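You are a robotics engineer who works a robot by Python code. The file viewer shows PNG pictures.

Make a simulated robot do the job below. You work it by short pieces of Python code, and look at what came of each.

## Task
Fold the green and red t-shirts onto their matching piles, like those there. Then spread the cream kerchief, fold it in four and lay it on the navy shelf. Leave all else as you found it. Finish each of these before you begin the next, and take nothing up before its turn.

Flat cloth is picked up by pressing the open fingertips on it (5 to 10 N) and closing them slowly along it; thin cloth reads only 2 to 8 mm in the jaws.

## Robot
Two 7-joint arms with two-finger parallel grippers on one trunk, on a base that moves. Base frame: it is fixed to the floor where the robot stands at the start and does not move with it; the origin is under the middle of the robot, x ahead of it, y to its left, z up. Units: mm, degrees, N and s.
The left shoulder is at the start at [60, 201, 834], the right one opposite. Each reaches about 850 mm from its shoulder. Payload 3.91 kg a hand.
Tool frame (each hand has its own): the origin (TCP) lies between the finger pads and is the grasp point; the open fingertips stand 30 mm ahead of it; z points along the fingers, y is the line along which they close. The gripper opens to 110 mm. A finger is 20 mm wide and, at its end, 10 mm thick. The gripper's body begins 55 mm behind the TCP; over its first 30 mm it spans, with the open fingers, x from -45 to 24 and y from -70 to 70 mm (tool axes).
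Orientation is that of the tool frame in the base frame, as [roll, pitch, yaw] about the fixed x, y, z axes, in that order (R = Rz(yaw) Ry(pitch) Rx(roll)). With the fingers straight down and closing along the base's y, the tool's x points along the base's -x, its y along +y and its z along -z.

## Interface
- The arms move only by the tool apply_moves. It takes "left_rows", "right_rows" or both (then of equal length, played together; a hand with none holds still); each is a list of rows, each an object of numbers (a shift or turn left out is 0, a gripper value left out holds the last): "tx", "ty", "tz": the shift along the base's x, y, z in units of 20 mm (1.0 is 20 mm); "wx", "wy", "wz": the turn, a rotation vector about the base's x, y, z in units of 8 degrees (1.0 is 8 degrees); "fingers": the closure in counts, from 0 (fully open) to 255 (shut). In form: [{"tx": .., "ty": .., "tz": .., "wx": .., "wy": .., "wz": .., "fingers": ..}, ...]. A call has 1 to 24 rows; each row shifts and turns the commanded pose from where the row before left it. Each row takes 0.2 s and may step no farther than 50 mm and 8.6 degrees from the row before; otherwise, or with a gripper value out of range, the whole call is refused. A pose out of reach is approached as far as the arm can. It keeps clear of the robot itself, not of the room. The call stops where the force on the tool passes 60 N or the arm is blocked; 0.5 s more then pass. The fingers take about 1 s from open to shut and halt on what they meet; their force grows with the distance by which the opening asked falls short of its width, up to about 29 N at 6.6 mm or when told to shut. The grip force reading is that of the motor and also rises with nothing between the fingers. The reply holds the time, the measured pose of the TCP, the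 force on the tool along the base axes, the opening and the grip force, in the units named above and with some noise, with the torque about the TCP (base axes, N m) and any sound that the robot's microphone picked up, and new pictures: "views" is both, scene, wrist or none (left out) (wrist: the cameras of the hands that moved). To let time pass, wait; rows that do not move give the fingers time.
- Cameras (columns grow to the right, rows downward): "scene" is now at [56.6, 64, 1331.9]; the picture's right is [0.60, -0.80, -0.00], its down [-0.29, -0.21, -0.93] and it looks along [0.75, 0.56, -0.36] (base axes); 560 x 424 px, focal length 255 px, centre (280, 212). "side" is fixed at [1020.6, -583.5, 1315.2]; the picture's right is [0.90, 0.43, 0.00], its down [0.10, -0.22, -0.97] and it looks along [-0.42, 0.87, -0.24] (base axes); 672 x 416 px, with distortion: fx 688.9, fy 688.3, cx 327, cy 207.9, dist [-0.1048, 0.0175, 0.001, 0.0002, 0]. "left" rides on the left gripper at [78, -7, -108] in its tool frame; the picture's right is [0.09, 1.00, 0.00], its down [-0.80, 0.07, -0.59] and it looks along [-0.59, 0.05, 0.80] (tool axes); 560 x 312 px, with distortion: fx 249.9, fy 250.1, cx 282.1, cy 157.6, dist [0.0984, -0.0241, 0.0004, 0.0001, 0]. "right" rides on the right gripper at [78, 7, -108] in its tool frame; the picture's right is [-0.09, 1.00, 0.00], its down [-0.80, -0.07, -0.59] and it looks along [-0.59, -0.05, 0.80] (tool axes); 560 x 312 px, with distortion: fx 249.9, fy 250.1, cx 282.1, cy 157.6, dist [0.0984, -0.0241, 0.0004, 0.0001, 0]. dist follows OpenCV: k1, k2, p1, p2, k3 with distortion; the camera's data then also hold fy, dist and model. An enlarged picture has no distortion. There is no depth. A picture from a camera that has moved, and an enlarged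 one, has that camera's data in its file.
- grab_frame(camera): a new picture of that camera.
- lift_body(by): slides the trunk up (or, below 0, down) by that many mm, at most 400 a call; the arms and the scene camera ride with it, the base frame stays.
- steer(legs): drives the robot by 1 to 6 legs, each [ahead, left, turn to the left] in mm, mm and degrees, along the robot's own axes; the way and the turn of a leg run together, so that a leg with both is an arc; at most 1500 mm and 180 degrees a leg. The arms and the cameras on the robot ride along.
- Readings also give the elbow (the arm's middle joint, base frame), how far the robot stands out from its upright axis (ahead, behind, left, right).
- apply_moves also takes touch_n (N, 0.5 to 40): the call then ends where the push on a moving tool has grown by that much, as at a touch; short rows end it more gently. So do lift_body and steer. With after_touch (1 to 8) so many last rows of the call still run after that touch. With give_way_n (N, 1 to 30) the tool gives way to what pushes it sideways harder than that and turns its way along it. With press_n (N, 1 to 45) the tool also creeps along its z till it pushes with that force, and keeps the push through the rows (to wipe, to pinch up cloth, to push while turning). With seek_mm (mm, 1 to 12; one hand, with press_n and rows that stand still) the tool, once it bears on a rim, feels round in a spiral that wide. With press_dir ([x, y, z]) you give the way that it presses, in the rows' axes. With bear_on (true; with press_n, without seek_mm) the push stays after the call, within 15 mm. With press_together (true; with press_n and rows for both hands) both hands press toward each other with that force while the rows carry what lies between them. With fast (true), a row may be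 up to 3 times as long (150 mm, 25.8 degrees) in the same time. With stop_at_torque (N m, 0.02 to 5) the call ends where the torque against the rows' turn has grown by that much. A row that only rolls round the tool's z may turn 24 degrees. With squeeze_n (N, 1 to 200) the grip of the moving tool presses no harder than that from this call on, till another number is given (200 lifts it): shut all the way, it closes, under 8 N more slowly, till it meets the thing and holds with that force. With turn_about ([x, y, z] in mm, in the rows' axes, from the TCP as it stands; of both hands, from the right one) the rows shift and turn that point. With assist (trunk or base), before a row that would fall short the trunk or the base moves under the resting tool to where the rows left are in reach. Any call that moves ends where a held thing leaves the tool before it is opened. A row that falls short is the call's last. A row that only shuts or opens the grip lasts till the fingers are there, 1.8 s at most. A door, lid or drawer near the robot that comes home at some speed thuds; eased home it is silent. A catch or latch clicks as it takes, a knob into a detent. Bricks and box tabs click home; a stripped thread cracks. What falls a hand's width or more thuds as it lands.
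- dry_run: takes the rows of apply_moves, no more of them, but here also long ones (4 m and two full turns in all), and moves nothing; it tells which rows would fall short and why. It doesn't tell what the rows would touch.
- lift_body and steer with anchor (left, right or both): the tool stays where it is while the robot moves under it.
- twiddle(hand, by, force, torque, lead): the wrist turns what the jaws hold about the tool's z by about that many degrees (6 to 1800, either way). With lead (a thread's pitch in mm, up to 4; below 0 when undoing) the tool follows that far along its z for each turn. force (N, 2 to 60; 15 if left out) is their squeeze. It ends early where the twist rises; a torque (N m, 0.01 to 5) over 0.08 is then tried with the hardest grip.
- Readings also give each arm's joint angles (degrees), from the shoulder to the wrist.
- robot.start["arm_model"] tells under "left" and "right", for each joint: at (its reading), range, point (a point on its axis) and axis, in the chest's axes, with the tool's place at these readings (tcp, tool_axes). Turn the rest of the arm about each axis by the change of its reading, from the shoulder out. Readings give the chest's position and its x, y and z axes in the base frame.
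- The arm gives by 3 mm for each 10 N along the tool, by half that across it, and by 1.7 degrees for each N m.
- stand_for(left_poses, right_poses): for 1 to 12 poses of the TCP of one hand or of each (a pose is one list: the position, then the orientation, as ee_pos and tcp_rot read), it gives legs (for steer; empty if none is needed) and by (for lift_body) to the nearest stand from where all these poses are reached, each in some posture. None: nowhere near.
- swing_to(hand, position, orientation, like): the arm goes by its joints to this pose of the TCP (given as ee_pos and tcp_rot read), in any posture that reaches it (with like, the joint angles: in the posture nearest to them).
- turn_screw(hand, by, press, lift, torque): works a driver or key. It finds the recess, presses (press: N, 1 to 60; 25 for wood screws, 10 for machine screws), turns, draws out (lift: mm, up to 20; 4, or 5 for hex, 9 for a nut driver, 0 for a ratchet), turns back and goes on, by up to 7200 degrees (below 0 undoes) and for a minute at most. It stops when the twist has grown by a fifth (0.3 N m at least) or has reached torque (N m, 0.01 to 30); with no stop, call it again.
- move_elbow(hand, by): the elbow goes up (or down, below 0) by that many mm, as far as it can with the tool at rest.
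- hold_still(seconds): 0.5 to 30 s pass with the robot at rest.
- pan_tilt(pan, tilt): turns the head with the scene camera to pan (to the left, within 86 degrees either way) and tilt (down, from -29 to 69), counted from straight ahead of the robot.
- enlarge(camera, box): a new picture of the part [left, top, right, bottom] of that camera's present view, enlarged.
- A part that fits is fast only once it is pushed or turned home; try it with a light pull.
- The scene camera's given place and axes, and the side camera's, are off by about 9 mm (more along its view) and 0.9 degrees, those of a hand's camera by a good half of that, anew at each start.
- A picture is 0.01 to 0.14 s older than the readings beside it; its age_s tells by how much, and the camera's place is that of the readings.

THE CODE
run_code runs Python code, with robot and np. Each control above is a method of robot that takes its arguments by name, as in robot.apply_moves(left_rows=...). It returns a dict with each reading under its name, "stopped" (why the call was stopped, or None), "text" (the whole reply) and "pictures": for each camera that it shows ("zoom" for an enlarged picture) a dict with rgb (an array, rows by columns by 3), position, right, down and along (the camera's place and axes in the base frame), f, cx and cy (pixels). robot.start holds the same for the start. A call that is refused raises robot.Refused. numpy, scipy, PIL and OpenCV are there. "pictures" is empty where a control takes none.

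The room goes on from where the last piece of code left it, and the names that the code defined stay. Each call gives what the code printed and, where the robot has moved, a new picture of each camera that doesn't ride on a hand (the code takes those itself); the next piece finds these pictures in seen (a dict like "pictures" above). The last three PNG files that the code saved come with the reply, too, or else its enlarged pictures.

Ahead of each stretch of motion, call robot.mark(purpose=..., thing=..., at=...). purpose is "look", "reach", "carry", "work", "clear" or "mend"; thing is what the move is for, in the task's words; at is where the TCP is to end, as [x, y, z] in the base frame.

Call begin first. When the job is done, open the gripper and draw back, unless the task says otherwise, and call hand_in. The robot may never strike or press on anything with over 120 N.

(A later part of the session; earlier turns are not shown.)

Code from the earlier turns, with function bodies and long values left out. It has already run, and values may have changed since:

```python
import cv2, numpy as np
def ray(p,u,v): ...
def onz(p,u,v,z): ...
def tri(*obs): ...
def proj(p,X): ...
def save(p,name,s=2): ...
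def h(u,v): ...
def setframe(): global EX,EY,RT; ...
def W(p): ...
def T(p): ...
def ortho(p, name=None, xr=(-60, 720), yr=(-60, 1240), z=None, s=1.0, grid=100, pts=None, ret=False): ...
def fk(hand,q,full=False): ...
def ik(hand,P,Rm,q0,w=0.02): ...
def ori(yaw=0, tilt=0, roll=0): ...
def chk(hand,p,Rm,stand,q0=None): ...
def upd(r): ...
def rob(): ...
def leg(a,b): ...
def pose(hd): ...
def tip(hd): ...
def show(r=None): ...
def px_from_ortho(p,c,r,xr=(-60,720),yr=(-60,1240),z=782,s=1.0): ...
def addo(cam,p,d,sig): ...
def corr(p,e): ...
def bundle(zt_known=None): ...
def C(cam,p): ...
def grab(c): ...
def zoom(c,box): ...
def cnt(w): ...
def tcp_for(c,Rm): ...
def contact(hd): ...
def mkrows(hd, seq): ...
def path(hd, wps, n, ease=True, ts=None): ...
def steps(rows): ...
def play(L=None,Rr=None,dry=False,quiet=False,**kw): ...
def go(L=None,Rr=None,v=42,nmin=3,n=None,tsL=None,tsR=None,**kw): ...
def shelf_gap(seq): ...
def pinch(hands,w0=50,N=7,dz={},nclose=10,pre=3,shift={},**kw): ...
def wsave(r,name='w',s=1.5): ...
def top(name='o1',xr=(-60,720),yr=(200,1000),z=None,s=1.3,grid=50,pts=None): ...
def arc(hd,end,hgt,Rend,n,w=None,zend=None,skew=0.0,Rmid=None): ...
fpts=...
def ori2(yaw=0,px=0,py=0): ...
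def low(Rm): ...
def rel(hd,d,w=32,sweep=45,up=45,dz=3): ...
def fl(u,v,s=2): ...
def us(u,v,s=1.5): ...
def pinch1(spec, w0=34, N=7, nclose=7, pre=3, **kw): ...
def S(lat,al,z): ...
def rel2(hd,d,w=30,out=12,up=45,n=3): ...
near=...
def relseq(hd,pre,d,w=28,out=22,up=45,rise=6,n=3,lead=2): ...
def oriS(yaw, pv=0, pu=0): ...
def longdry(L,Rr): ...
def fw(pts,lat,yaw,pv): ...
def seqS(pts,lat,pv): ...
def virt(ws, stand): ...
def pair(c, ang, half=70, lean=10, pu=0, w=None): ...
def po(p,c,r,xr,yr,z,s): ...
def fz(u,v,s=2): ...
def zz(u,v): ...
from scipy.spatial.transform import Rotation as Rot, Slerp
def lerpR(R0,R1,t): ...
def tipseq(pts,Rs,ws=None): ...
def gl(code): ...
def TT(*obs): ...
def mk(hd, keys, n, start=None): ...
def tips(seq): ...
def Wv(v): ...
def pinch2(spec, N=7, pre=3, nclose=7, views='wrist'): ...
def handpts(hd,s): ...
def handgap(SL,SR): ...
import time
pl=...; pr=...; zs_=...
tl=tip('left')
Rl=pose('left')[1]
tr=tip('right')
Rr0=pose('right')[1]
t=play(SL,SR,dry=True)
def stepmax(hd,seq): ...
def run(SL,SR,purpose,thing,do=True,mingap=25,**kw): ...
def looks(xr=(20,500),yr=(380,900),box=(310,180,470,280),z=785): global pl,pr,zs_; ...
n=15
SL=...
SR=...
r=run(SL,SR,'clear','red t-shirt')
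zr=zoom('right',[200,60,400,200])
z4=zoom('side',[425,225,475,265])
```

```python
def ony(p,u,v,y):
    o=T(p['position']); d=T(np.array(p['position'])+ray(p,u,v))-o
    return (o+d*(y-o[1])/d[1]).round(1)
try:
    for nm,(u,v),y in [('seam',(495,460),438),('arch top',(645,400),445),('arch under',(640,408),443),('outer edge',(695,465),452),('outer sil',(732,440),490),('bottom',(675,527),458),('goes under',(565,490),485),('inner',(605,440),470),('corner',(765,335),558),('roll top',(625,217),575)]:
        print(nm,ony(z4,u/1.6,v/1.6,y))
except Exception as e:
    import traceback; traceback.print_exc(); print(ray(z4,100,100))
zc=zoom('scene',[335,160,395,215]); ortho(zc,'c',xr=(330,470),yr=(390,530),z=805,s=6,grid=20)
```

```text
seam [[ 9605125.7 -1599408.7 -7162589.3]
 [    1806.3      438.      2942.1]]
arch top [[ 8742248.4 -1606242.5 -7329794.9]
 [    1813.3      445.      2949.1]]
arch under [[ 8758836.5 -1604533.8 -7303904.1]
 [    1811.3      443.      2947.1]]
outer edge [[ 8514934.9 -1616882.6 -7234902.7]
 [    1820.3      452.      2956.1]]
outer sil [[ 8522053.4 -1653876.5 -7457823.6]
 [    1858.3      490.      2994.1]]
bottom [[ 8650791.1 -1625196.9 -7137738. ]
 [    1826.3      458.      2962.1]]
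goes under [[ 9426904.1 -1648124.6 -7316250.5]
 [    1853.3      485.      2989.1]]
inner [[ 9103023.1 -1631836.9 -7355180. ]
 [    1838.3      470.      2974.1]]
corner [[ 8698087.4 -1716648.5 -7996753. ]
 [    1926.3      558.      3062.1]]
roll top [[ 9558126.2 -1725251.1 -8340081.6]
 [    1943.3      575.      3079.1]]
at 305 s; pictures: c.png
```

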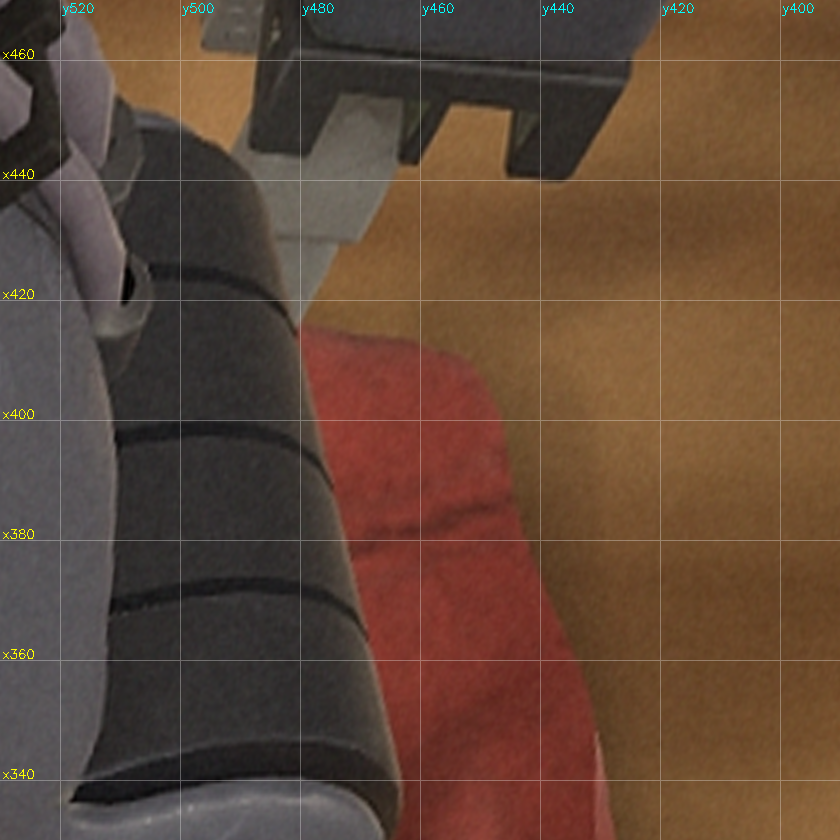

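```python
def ony(p,u,v,y):
    o_,d_=ray(p,u,v); o=T(np.array(o_)); d=T(np.array(o_)+np.array(d_))-o
    return (o+d*(y-o[1])/d[1]).round(1)
for nm,(u,v),y in [('seam',(495,460),445),('arch top',(645,400),452),('arch under',(640,408),450),('outer edge',(695,465),460),('outer sil',(732,440),500),('bottom',(675,527),465),('goes under',(565,490),490),('inner',(605,440),480),('corner',(765,335),558),('roll top',(625,217),560)]:
    print(nm,ony(z4,u/1.6,v/1.6,y))
```

```text
seam [389.8 445.  799.1]
arch top [412.6 452.  806.6]
arch under [411.6 450.  805.9]
outer edge [421.6 460.  794. ]
outer sil [433.  500.  785.4]
bottom [419.8 465.  782.6]
goes under [406.4 490.  780.3]
inner [410.8 480.  791.5]
corner [446.1 558.  784.8]
roll top [423.6 560.  803.4]
at 305 s; pictures: none, as the robot has not moved
```

```python
n=12
SL=mk('left',[(0.55,(310,745,870),ori2(-82,3,-2),26),(1,(382,818,815),ori2(-88,0,0),22)],n)
SR=mk('right',[(0.6,(417,490,825),ori2(82,0,0),30)],n)
r=run(SL,SR,'reach','red t-shirt far side',at='left')
if r:
    pl=grab('left'); pr=grab('right')
    near('left',pl,'a',z=786,R=70); near('right',pr,'b',z=790,R=70)
    top('c',xr=(20,500),yr=(380,900),z=785,s=2)
```

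```text
left step 42 1.9 shelf 284 end [382. 818. 815.]
right step 6 0.9 shelf 84 end [417. 490. 825.]
hand gap 98
{'left_rows': [41.8, 1.9], 'right_rows': [6.3, 0.9]}
every row is in reach
stopped: None
   left joints allow a turn about the tool's z of: [130.0, -260.0] | right joints allow a turn about the tool's z of: [270.0, -110.0] | stops so far: 1
t 308.2 rob [-216.5  757.1    0.1] chest z 1145.8
  left tip [381.8 818.2 814.4] zaxis [-0.0, -0.0, -1.0] yaxis [1.0, 0.03, -0.0] w 23.9 gf 0.0 F [-0.  -0.5 -0.5] q [-5, 76, 12, 60, -39, 54, -54] elb [ 169.  963. 1232.]
  right tip [417.4 490.5 825.4] zaxis [-0.0, -0.01, -1.0] yaxis [-0.99, 0.14, 0.0] w 30.2 gf 0.0 F [-0.2 -0.4  0. ] q [22, 73, 31, 54, -57, 64, -65] elb [ 145.  411. 1196.]
at 308 s; pictures: scene, side, a.png, b.png, c.png
```

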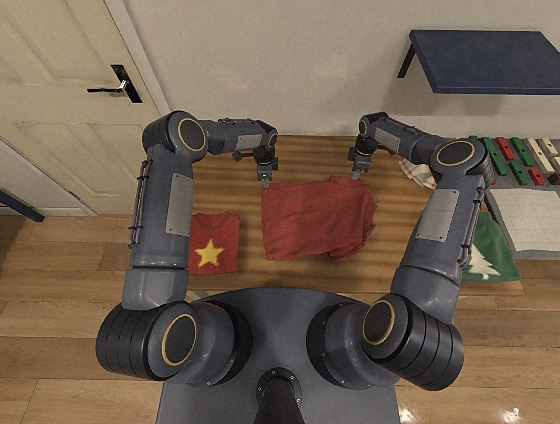

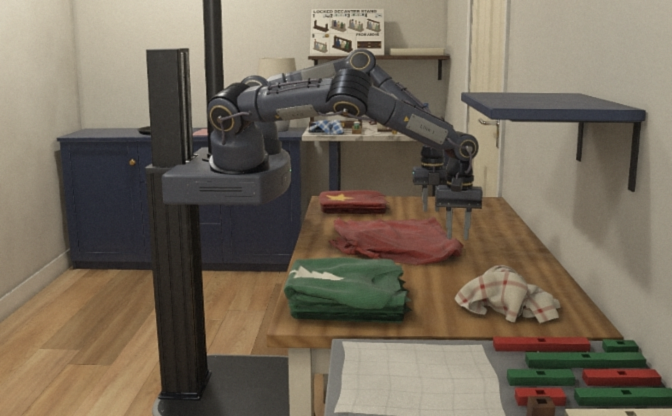

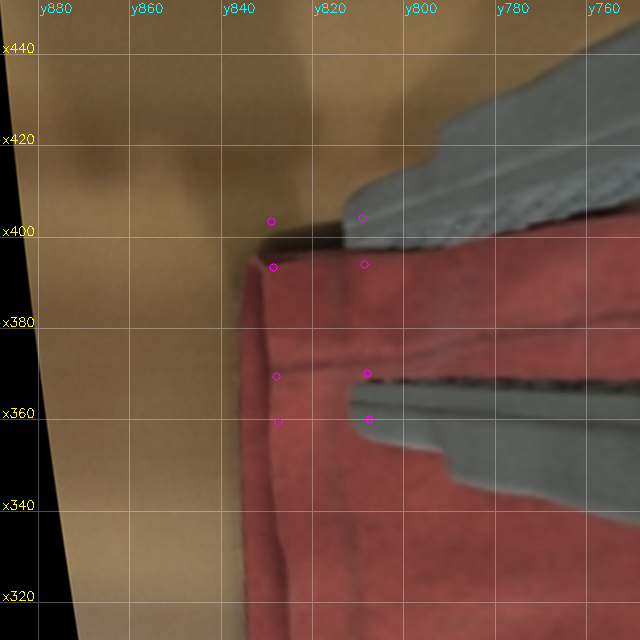

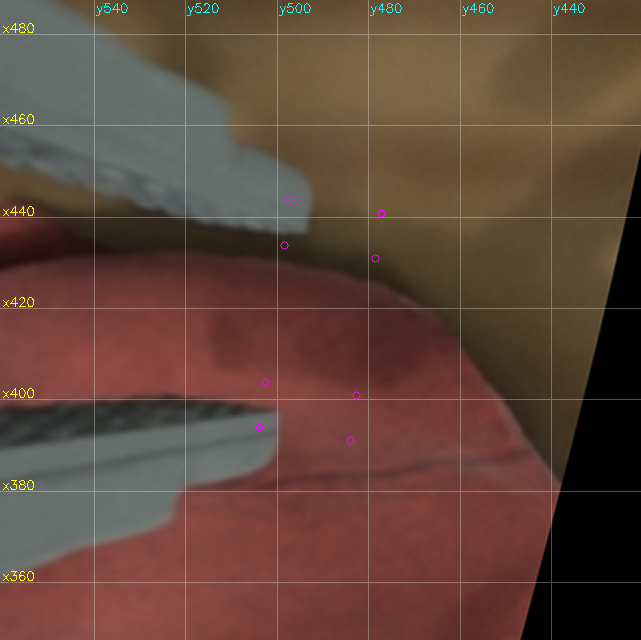

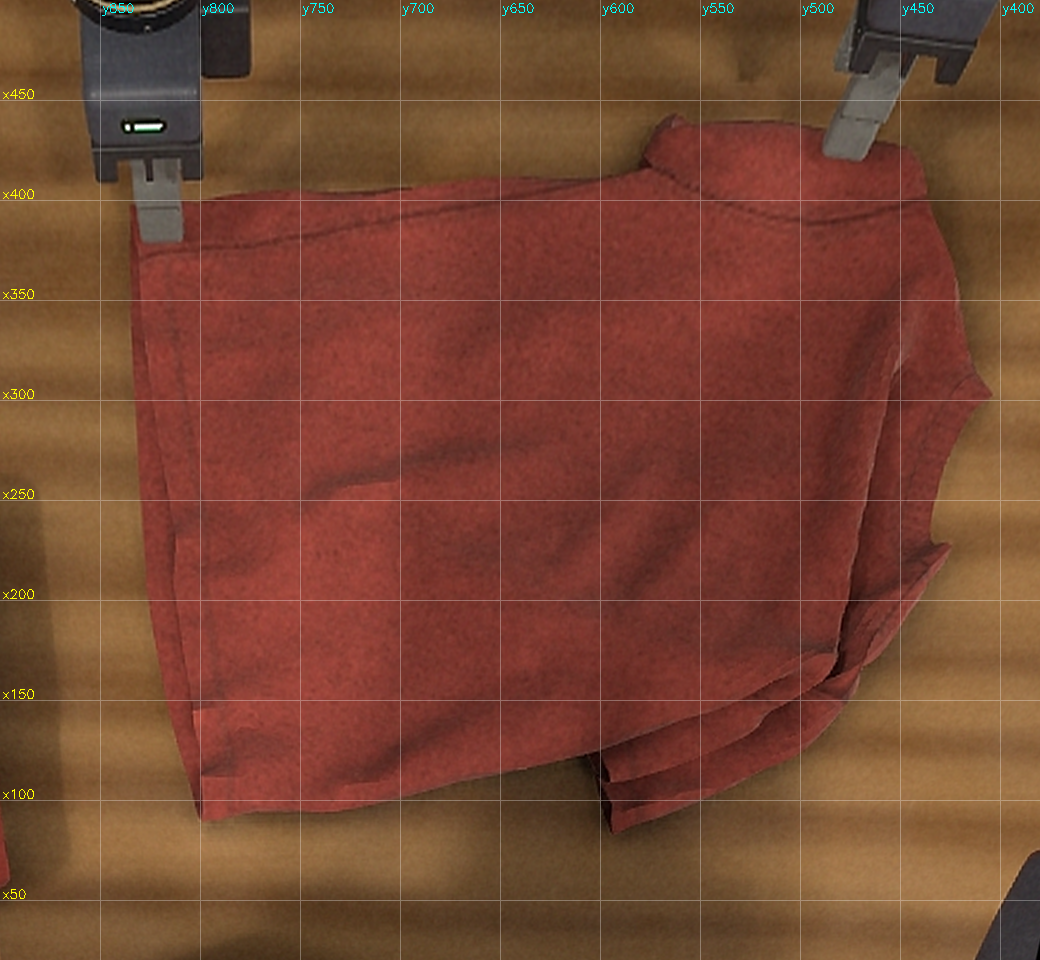

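```python
n=4
SL=mk('left',[(1,(380,818,786),ori2(-88,0,0),None)],n)
SR=mk('right',[(1,(417,493,788),ori2(82,0,0),None)],n)
r=run(SL,SR,'reach','red t-shirt far side',at='left')
if r:
    r=pinch2({'left':(-9,0),'right':(-11,1.5)},N=6.5)
    looks()
```

```text
left step 10 0.1 shelf 387 end [380. 818. 786.]
right step 13 0.1 shelf 95 end [417. 493. 788.]
hand gap 190
{'left_rows': [9.8, 0.1], 'right_rows': [12.9, 0.1]}
every row is in reach
stopped: None
   left joints allow a turn about the tool's z of: [130.0, -260.0] | right joints allow a turn about the tool's z of: [270.0, -110.0] | stops so far: 1
t 310.0 rob [-216.5  757.1    0.1] chest z 1145.8
  left tip [380.5 817.9 786.4] zaxis [-0.0, -0.0, -1.0] yaxis [1.0, 0.04, -0.0] w 20.8 gf 0.1 F [-0.3 -0.4 -0.1] q [-5, 80, 11, 58, -40, 52, -54] elb [ 174.  958. 1213.]
  right tip [417.  493.3 787.5] zaxis [-0.0, 0.01, -1.0] yaxis [-0.99, 0.15, 0.0] w 30.2 gf 0.0 F [-0.2 -0.4  0.4] q [23, 78, 30, 51, -57, 62, -66] elb [ 150.  416. 1171.]
stopped: None
   left joints allow a turn about the tool's z of: [130.0, -260.0] | right joints allow a turn about the tool's z of: [270.0, -110.0] | stops so far: 1
t 312.7 rob [-216.5  757.1    0.1] chest z 1145.9
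  left tip [372.6 818.  782.6] zaxis [0.01, 0.01, -1.0] yaxis [1.0, 0.04, 0.01] w 2.6 gf 19.1 F [ 1.7 -0.9  5.6] q [-5, 79, 10, 61, -40, 50, -52] elb [ 172.  957. 1217.]
  right tip [407.3 494.1 783.7] zaxis [0.0, 0.01, -1.0] yaxis [-0.99, 0.14, -0.0] w 4.7 gf 7.0 F [1.2 0.  6.4] q [24, 76, 29, 55, -58, 60, -64] elb [ 146.  410. 1176.]
at 313 s; pictures: scene, side, b.png, a.png, c.png
```

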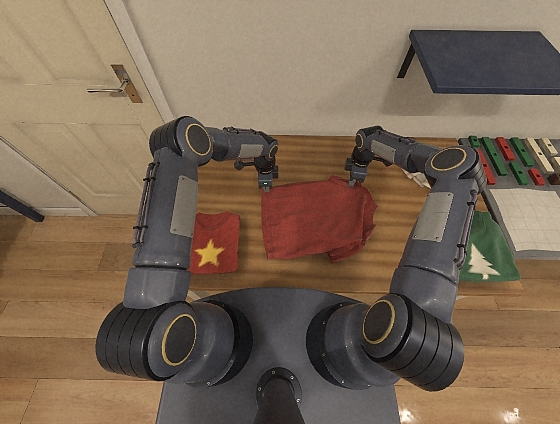

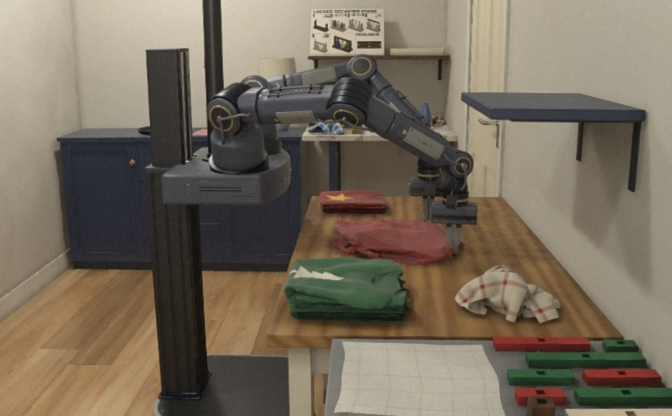

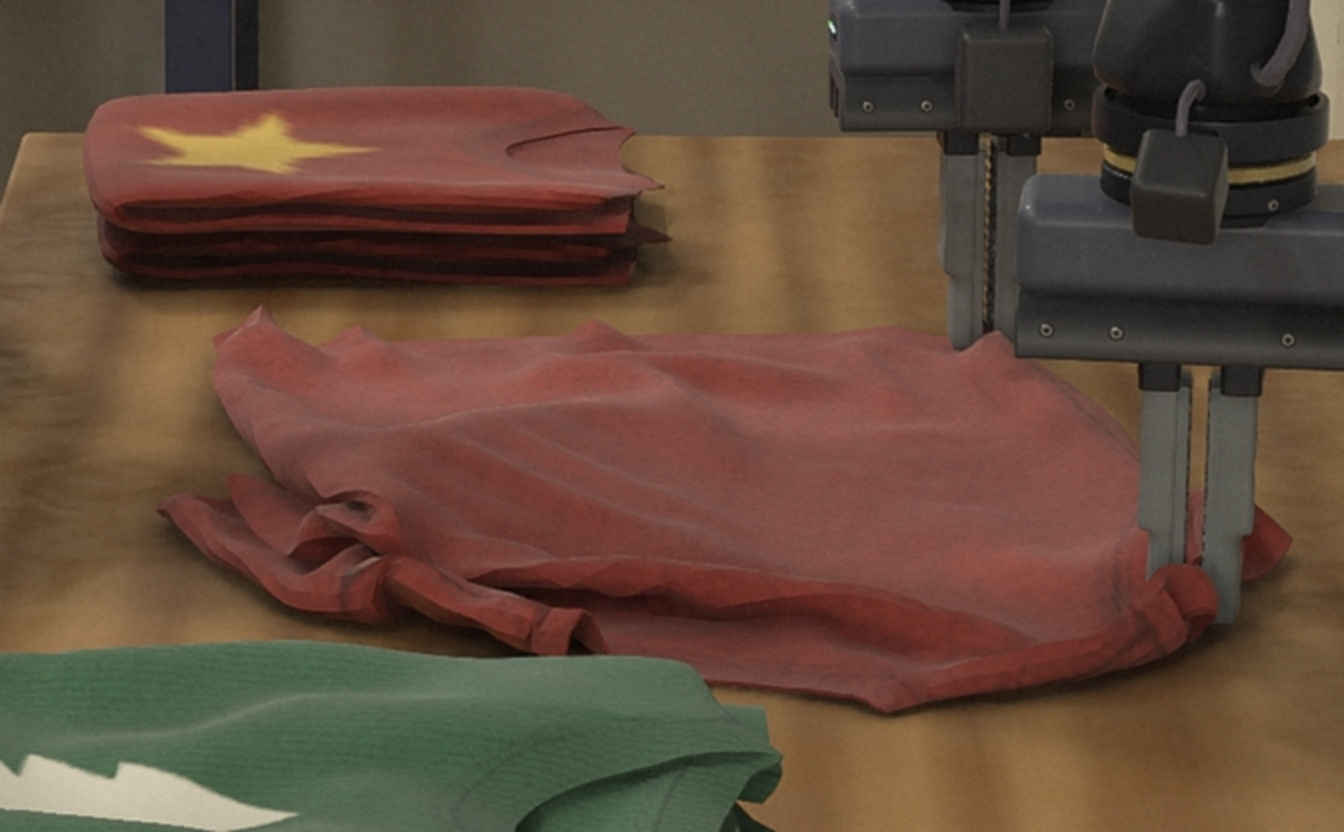

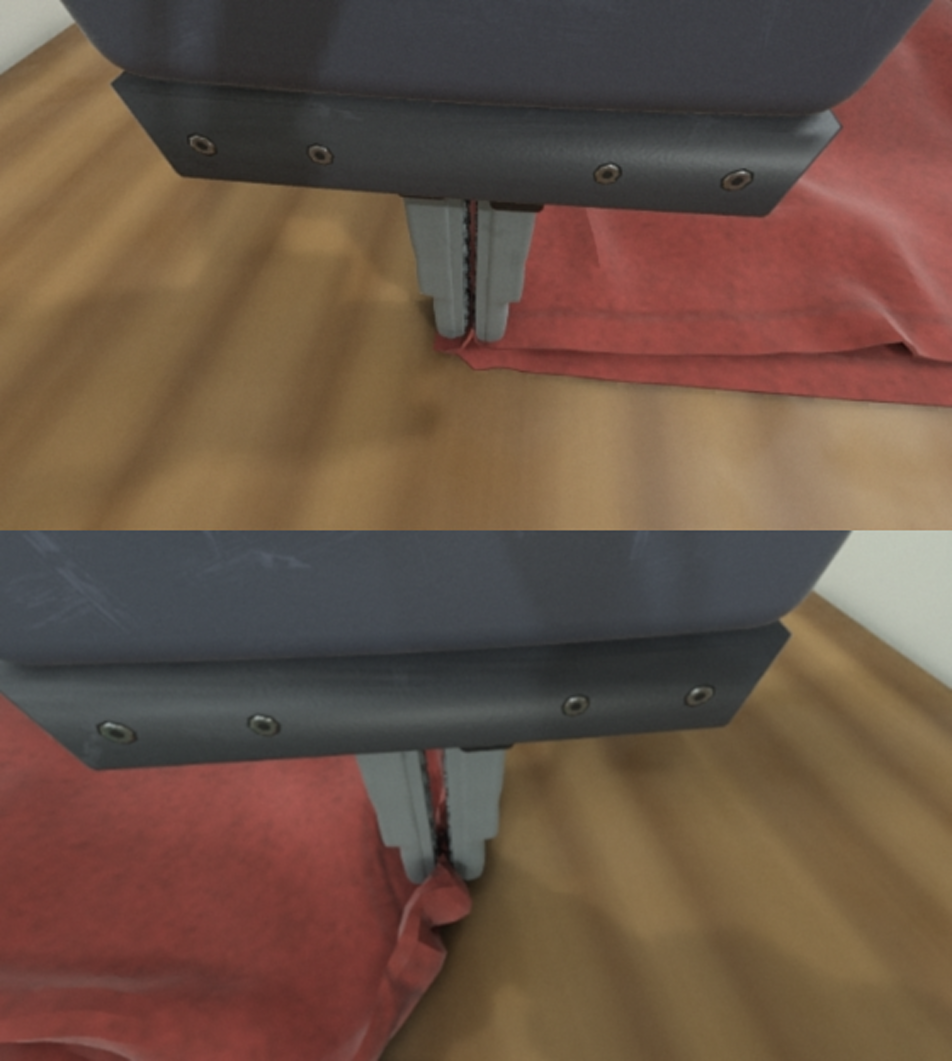

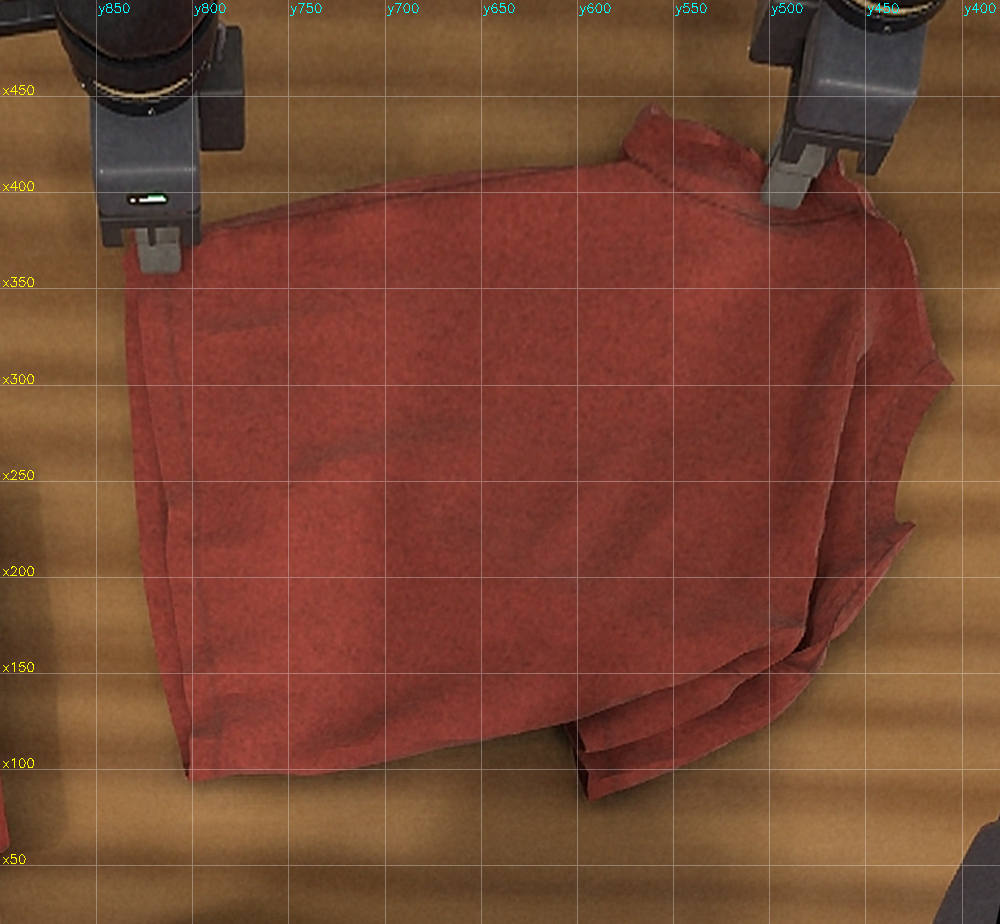

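```python
n=11
SL=mk('left',[(0.22,(367,819,806),ori2(-88,8,0),None),(0.5,(341,821,824),ori2(-88,24,0),None),(0.8,(314,821,817),ori2(-88,42,0),None),(1,(306,821,806),ori2(-88,48,0),None)],n)
SR=mk('right',[(0.22,(398,493,815),ori2(84,8,0),None),(0.5,(352,491,842),ori2(88,24,0),None),(0.8,(306,490,829),ori2(92,42,0),None),(1,(292,490,812),ori2(94,48,0),None)],n)
r=run(SL,SR,'work','red t-shirt far side')
if r: looks()
```

```text
left step 13 5.5 shelf 393 end [306. 821. 806.]
right step 21 5.6 shelf 104 end [292. 490. 812.]
hand gap 190
{'left_rows': [13.2, 5.5], 'right_rows': [21.4, 5.6]}
every row is in reach
stopped: None
   left joints allow a turn about the tool's z of: [0.0, -360.0] | right joints allow a turn about the tool's z of: [360.0, 0.0] | stops so far: 1
t 316.8 rob [-216.5  757.1    0.1] chest z 1146.5
  left tip [304.4 820.3 803.4] zaxis [0.74, -0.0, -0.67] yaxis [0.67, 0.04, 0.74] w 2.3 gf 19.8 F [0.6 0.6 0.2] q [-69, 107, -56, 111, -6, -35, -8] elb [ -38.  645. 1158.]
  right tip [290.4 489.6 809.4] zaxis [0.74, -0.01, -0.67] yaxis [-0.67, -0.07, -0.74] w 4.2 gf 6.1 F [-1.4  0.3 -2.9] q [21, 60, -4, 119, -8, -51, -116] elb [ 119.  402. 1267.]
at 317 s; pictures: scene, side, b.png, a.png, c.png
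```

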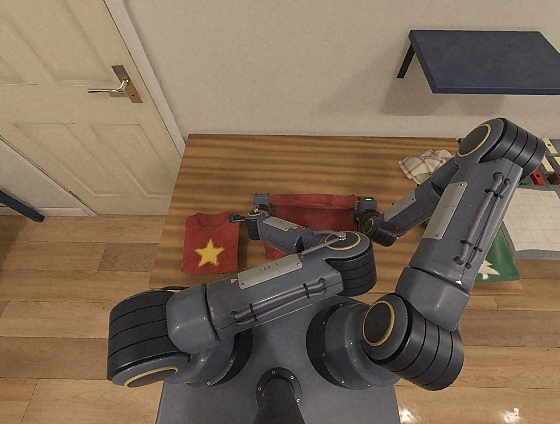

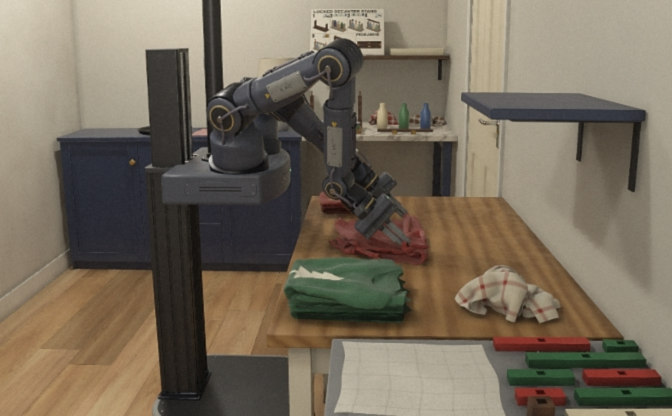

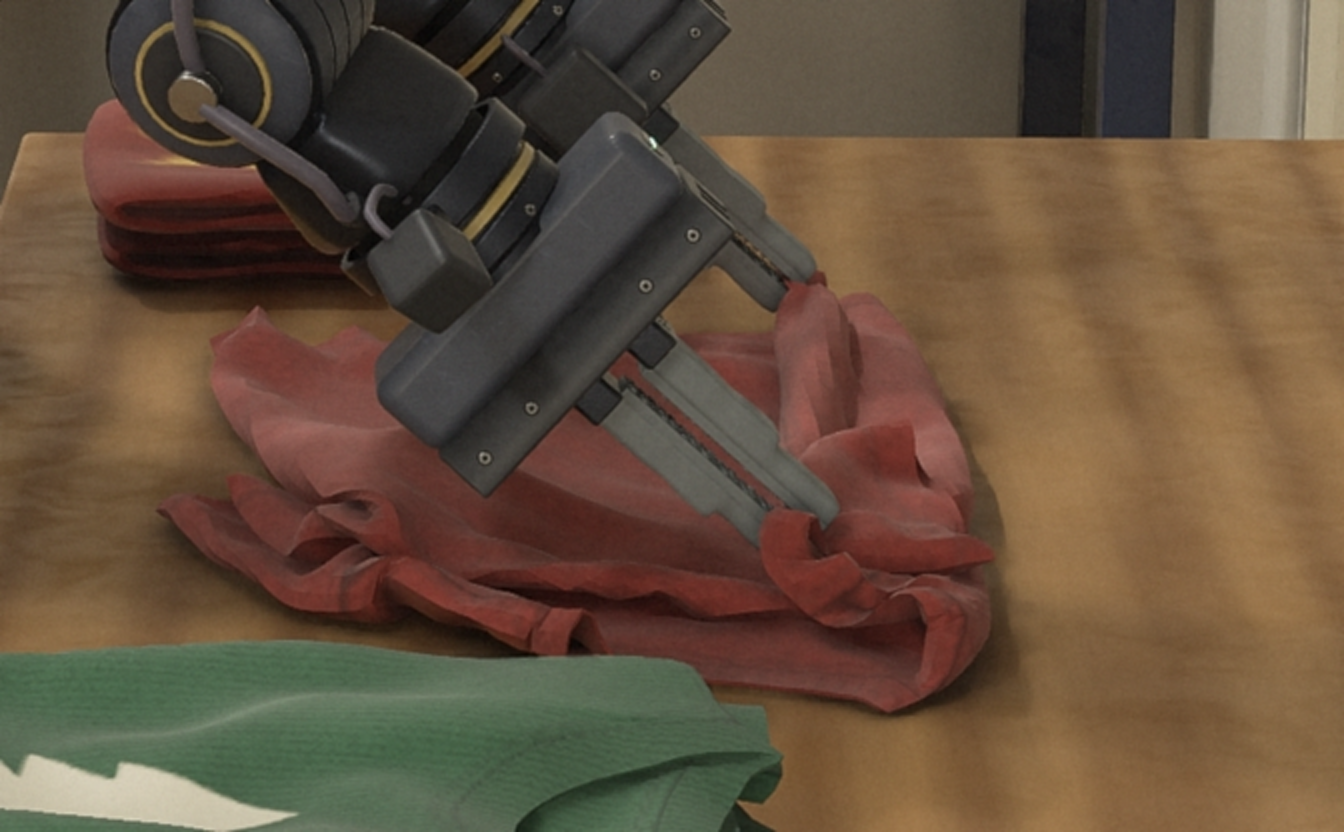

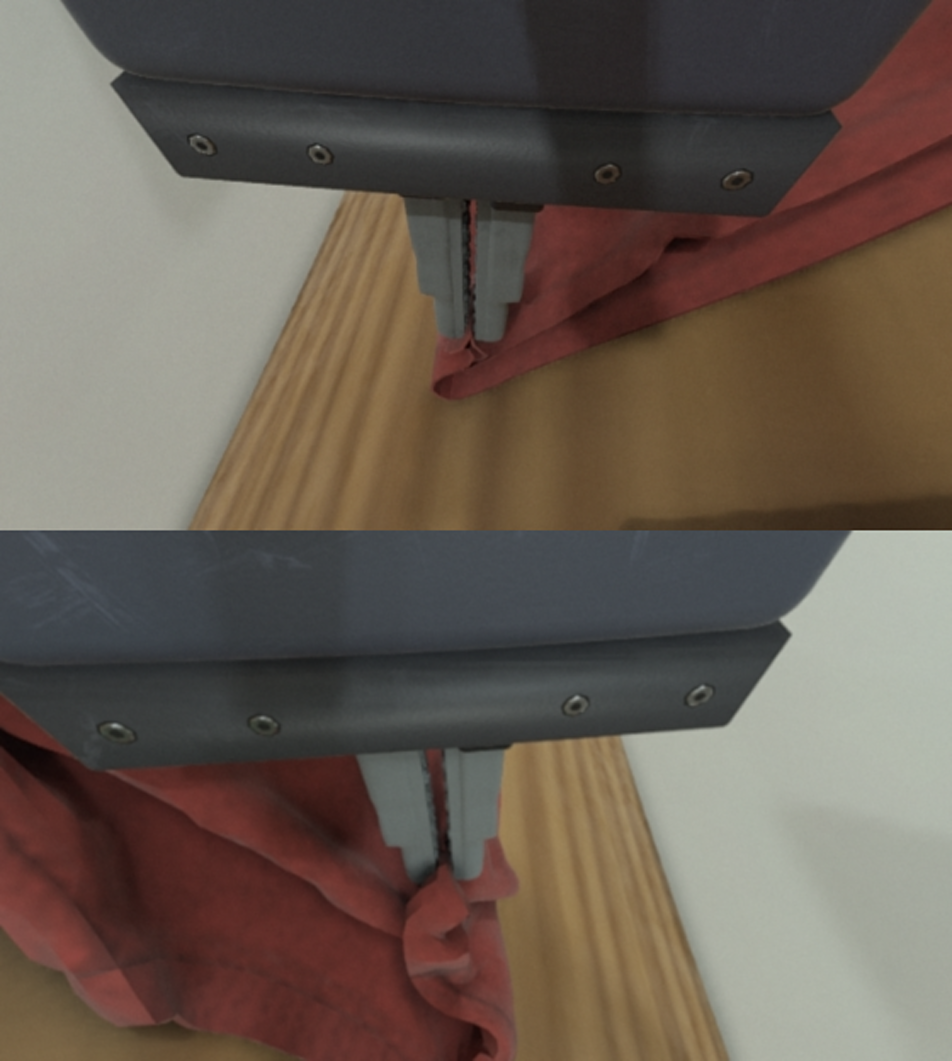

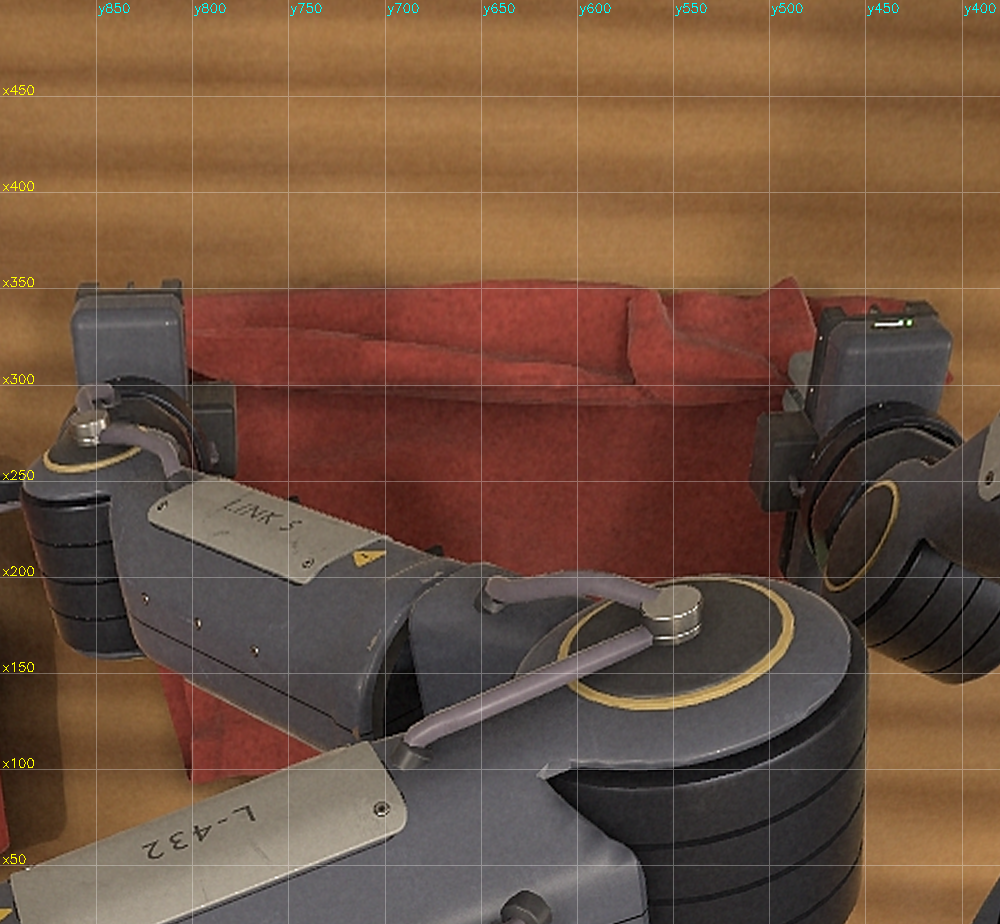

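```python
z4=zoom('side',[392,215,442,270]); save(z4,'b',2)
zr=zoom('right',[180,0,380,170]); save(zr['rgb'][::-1,::-1],'a',1.8)
zc=zoom('scene',[320,180,380,225]); save(zc,'c',2)
```

```text
at 317 s; pictures: b.png, a.png, c.png
```

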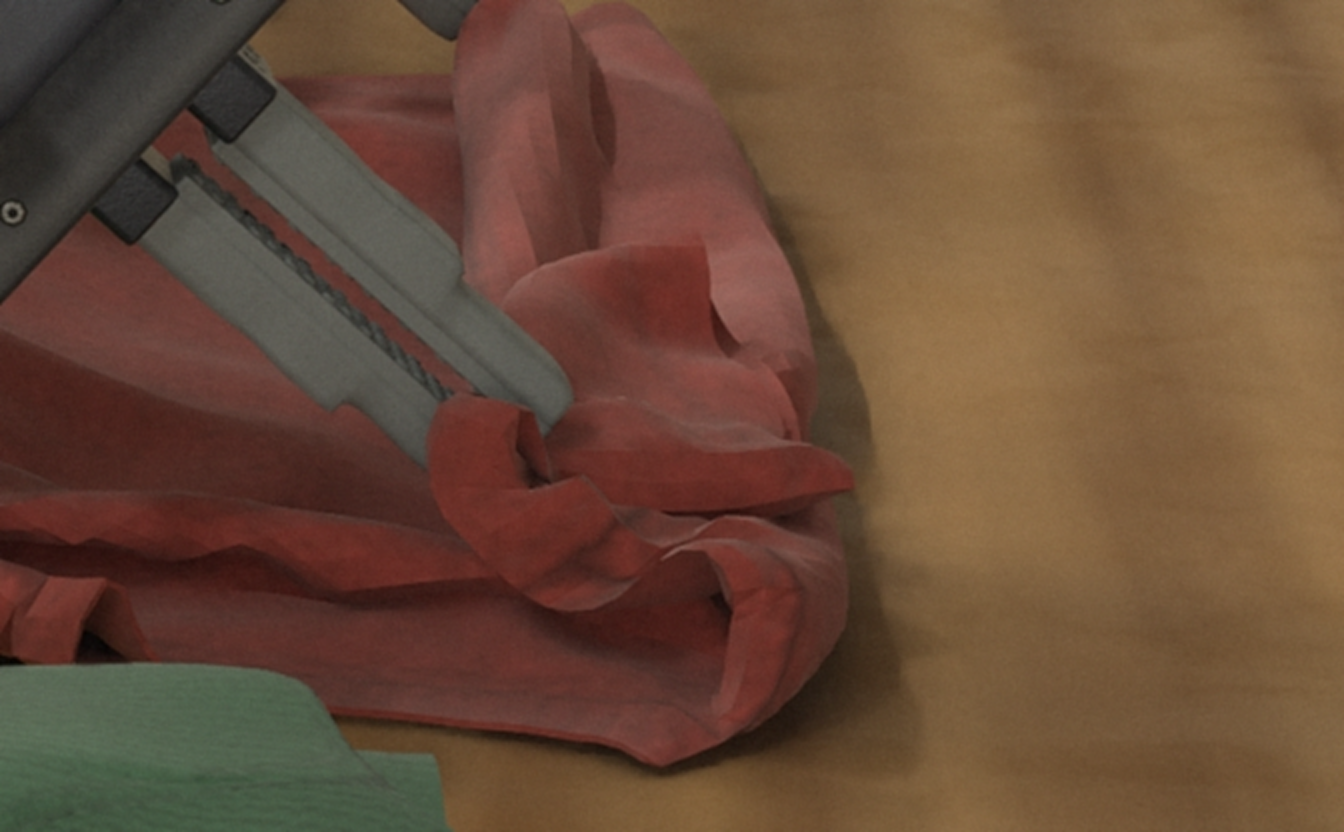

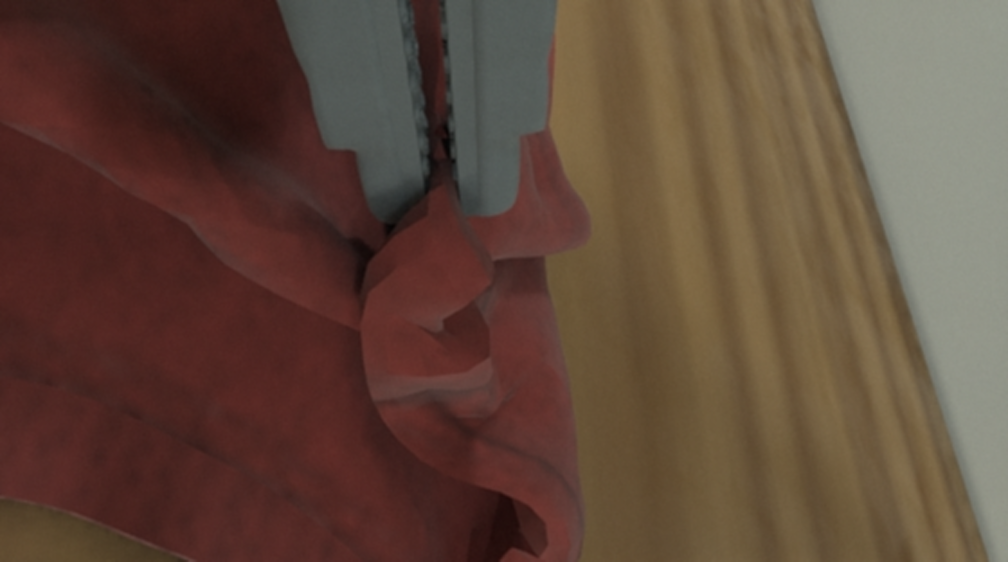

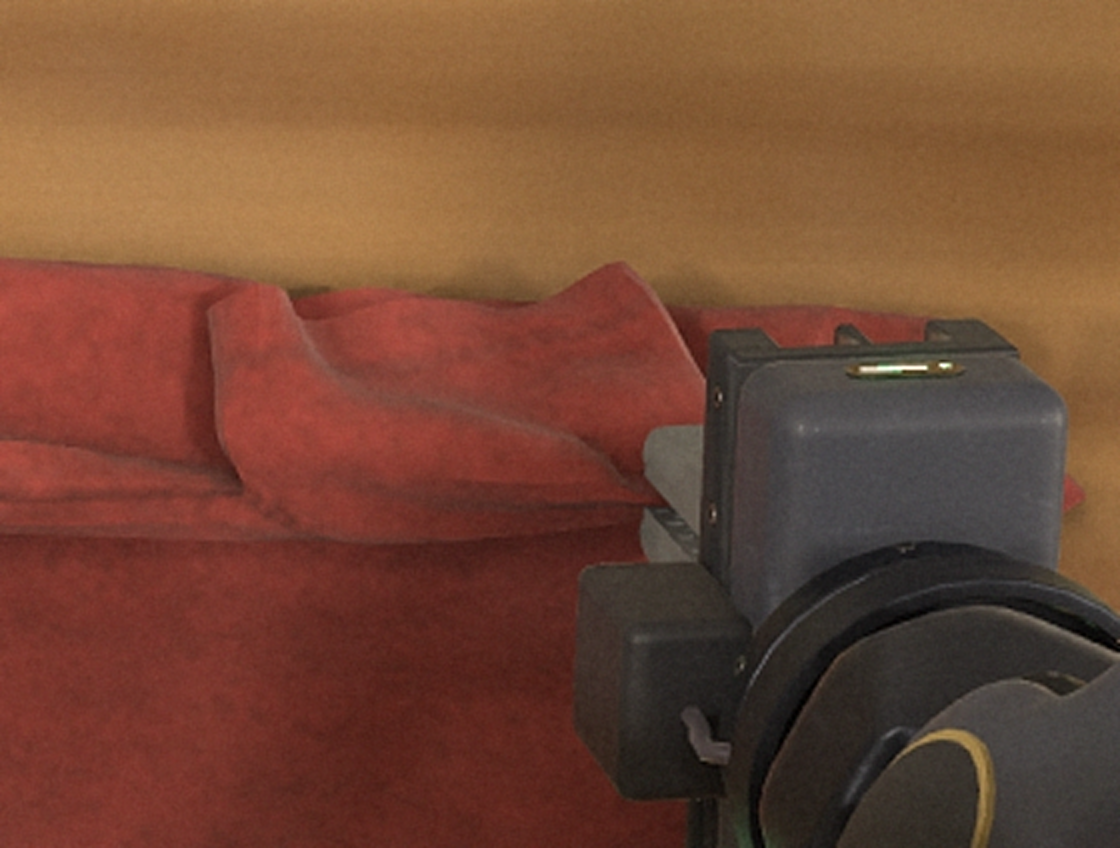

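```python
H,Wd=zr['rgb'].shape[:2]
def fzz(p,u,v,s): 
    H,Wd=p['rgb'].shape[:2]; return (Wd-1-u/s,H-1-v/s)
print('corner',TT((z4,853/2,480/2),(zc,622/2,263/2)),TT((z4,853/2,480/2),(zr,*fzz(zr,590,235,1.8))))
print('lower corner',TT((z4,700/2,240/2),(zc,280/2,288/2)))
for nm,(u,v),y in [('top edge under',(700,513),478),('top edge over',(700,450),490),('roll sil',(847,590),460),('roll top',(740,517),470),('mid roll',(815,380),620),('far collar',(660,765),405)]:
    print(nm,ony(z4,u/2,v/2,y))
ortho(zc,'c',xr=(270,380),yr=(440,600),z=802,s=6,grid=10)
```

```text
corner (array([347.5, 492.7, 798.7]), [1.1, 1.1]) (array([349.2, 496.6, 799. ]), [0.9, 0.9])
lower corner (array([326.9, 566.4, 819.5]), [1.3, 1.3])
top edge under [321.7 478.  797.7]
top edge over [322.5 490.  805.1]
roll sil [344.7 460.  790.3]
roll top [327.7 470.  799.6]
mid roll [353.8 620.  779. ]
far collar [310.2 405.  778. ]
at 317 s; pictures: c.png
```

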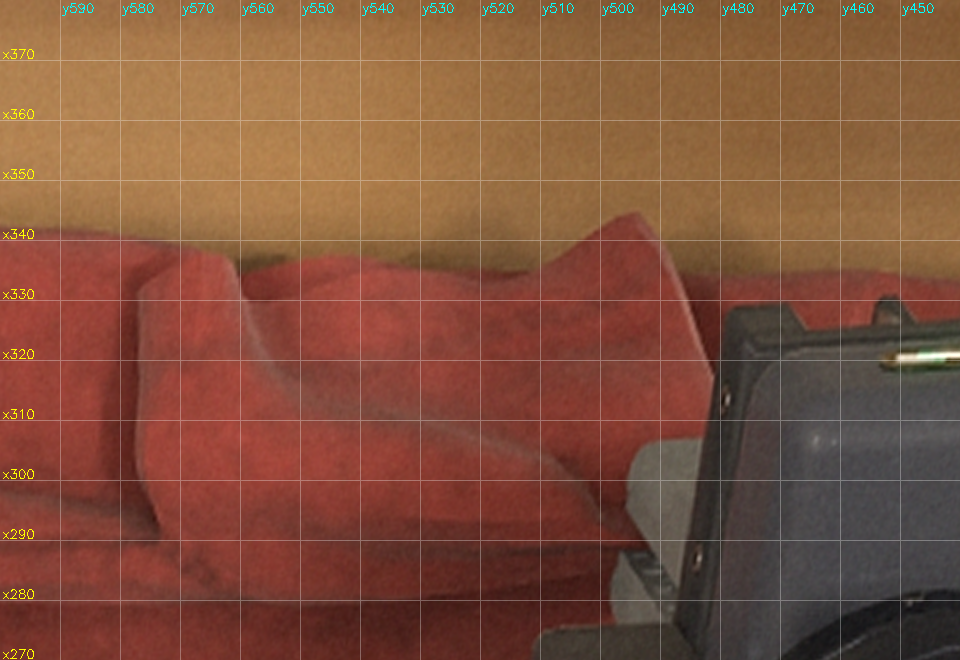

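```python
tr=tip('right'); Rr0=pose('right')[1]
n=17
SR=mk('right',[(1/n,tr,Rr0,14),(3/n,tr+[-2,0,3],Rr0,24),(5.5/n,tr+[-24,-2,24],ori2(94,42,3),24),(10/n,(300,490,858),ori2(92,12,10),26),(1,(349,497,826),ori2(90,-24,0),26)],n)
r=run(None,SR,'mend','red t-shirt far sleeve',views='wrist')
if r:
    z4=zoom('side',[392,215,442,270]); save(z4,'b',1.6)
    pr=grab('right'); save(pr['rgb'][::-1,::-1],'a',2)
    near('right',pr,'c',z=801,R=60)
```

```text
right step 15 6.9 shelf 74 end [349. 497. 826.]
hand gap 198
{'right_rows': [15.4, 6.9]}
right hand would fall short: row 9, 10, 11, 12, 13, 14, 15, 16, 17 (row 9: the arm would meet the other arm; short by 15.0 mm and 7.0 degrees; the last pose is in reach with the trunk moved by -200.0 mm; with assist the robot looks for a place from which the rows are in reach)
NOT RUN False
at 317 s; pictures: scene, side
```

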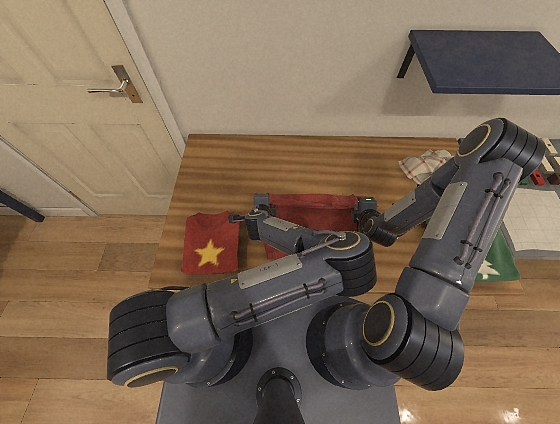

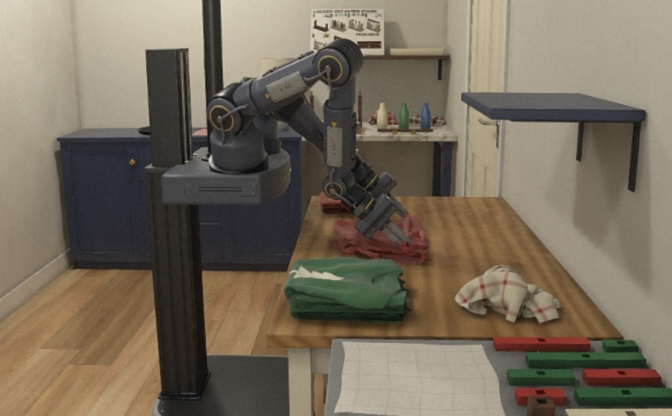

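```python
for pym in (-20,-10,-4,0,4,20,30):
    SR=mk('right',[(1/n,tr,Rr0,14),(3/n,tr+[-2,0,3],Rr0,24),(5.5/n,tr+[-24,-2,24],ori2(94,42,pym*0.4),24),(10/n,(300,490,858),ori2(92,12,pym),26),(1,(349,497,826),ori2(90,-24,0),26)],n)
    print(pym,stepmax('right',SR)); t=play(None,SR,dry=True,quiet=True)
```

```text
-20 (np.float64(15.181019331969516), np.float64(7.081567252001966))
{'right_rows': [15.2, 7.1]}
right hand would fall short: row 8, 9, 10, 12, 13, 14, 15, 16, 17 (row 8: the arm would meet the other arm; short by 15.0 mm and 7.0 degrees; the last pose is in reach with the trunk moved by -150.0 mm; with assist the robot looks for a place from which the rows are in reach)
-10 (np.float64(15.281753504452823), np.float64(6.756610612810371))
{'right_rows': [15.3, 6.8]}
right hand would fall short: row 8, 9, 11, 12, 13, 14, 15, 16, 17 (row 8: the arm would meet the other arm; short by 15.0 mm and 7.0 degrees; the last pose is in reach with the trunk moved by -150.0 mm; with assist the robot looks for a place from which the rows are in reach)
-4 (np.float64(15.330506464554682), np.float64(6.680257419876321))
{'right_rows': [15.3, 6.7]}
right hand would fall short: row 9, 10, 11, 12, 13, 14, 15, 16, 17 (row 9: the arm would meet the other arm; short by 14.0 mm and 7.0 degrees; the last pose is in reach with the trunk moved by -200.0 mm; with assist the robot looks for a place from which the rows are in reach)
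0 (np.float64(15.358121023812492), np.float64(6.681125774270812))
{'right_rows': [15.4, 6.7]}
right hand would fall short: row 9, 10, 11, 12, 13, 14, 15, 16, 17 (row 9: the arm would meet the other arm; short by 13.0 mm and 6.0 degrees; the last pose is in reach with the trunk moved by -150.0 mm; with assist the robot looks for a place from which the rows are in reach)
4 (np.float64(15.381821235421706), np.float64(6.723454501462507))
{'right_rows': [15.4, 6.7]}
right hand would fall short: row 9, 10, 11, 12, 13, 14, 15, 16, 17 (row 9: the arm would meet the other arm; short by 14.0 mm and 7.0 degrees; the last pose is in reach with the trunk moved by -200.0 mm; with assist the robot looks for a place from which the rows are in reach)
20 (np.float64(15.437517846186232), np.float64(7.281549584271689))
{'right_rows': [15.4, 7.3]}
every row is in reach
30 (np.float64(15.440727775041577), np.float64(7.899421728749346))
{'right_rows': [15.4, 7.9]}
every row is in reach
at 317 s; pictures: scene, side
```

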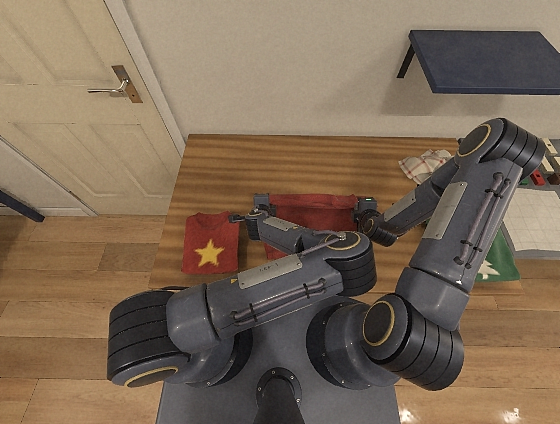

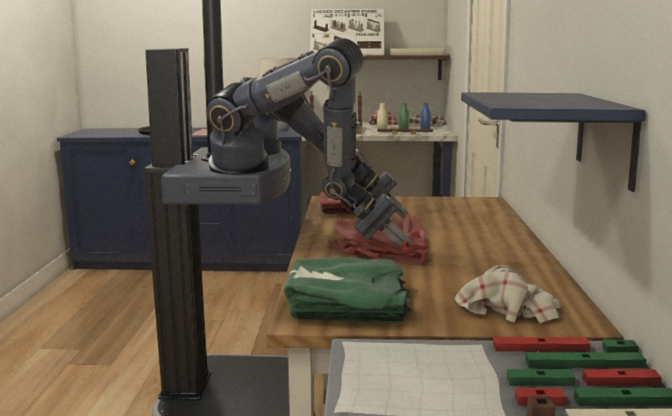

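```python
SR=mk('right',[(1/n,tr,Rr0,14),(3/n,tr+[-2,0,3],Rr0,24),(5.5/n,tr+[-24,-2,24],ori2(94,42,10),24),(10/n,(300,490,858),ori2(92,12,25),26),(1,(349,497,826),ori2(90,-24,0),26)],n)
r=run(None,SR,'mend','red t-shirt far sleeve',views='wrist')
if r:
    z4=zoom('side',[392,215,442,270]); save(z4,'b',1.6)
    pr=grab('right'); save(pr['rgb'][::-1,::-1],'a',2)
    near('right',pr,'c',z=801,R=60)
```

```text
right step 15 7.6 shelf 60 end [349. 497. 826.]
hand gap 198
{'right_rows': [15.4, 7.6]}
every row is in reach
stopped: None
   right joints allow a turn about the tool's z of: [40.0, -90.0] | stops so far: 1
t 322.0 rob [-216.5  757.1    0.1] chest z 1145.2
  left tip [304.  820.6 803. ] zaxis [0.74, -0.0, -0.67] yaxis [0.67, 0.04, 0.74] w 2.3 gf 19.9 F [0.2 0.3 0.1] q [-69, 107, -56, 111, -6, -35, -8] elb [ -39.  646. 1158.]
  right tip [349.9 497.8 826. ] zaxis [-0.41, 0.01, -0.91] yaxis [-0.91, 0.0, 0.41] w 24.2 gf 0.0 F [ 0.9 -0.2  2.8] q [19, 80, 30, 40, -50, 91, -80] elb [ 161.  440. 1163.]
at 322 s; pictures: scene, side, b.png, a.png, c.png
```

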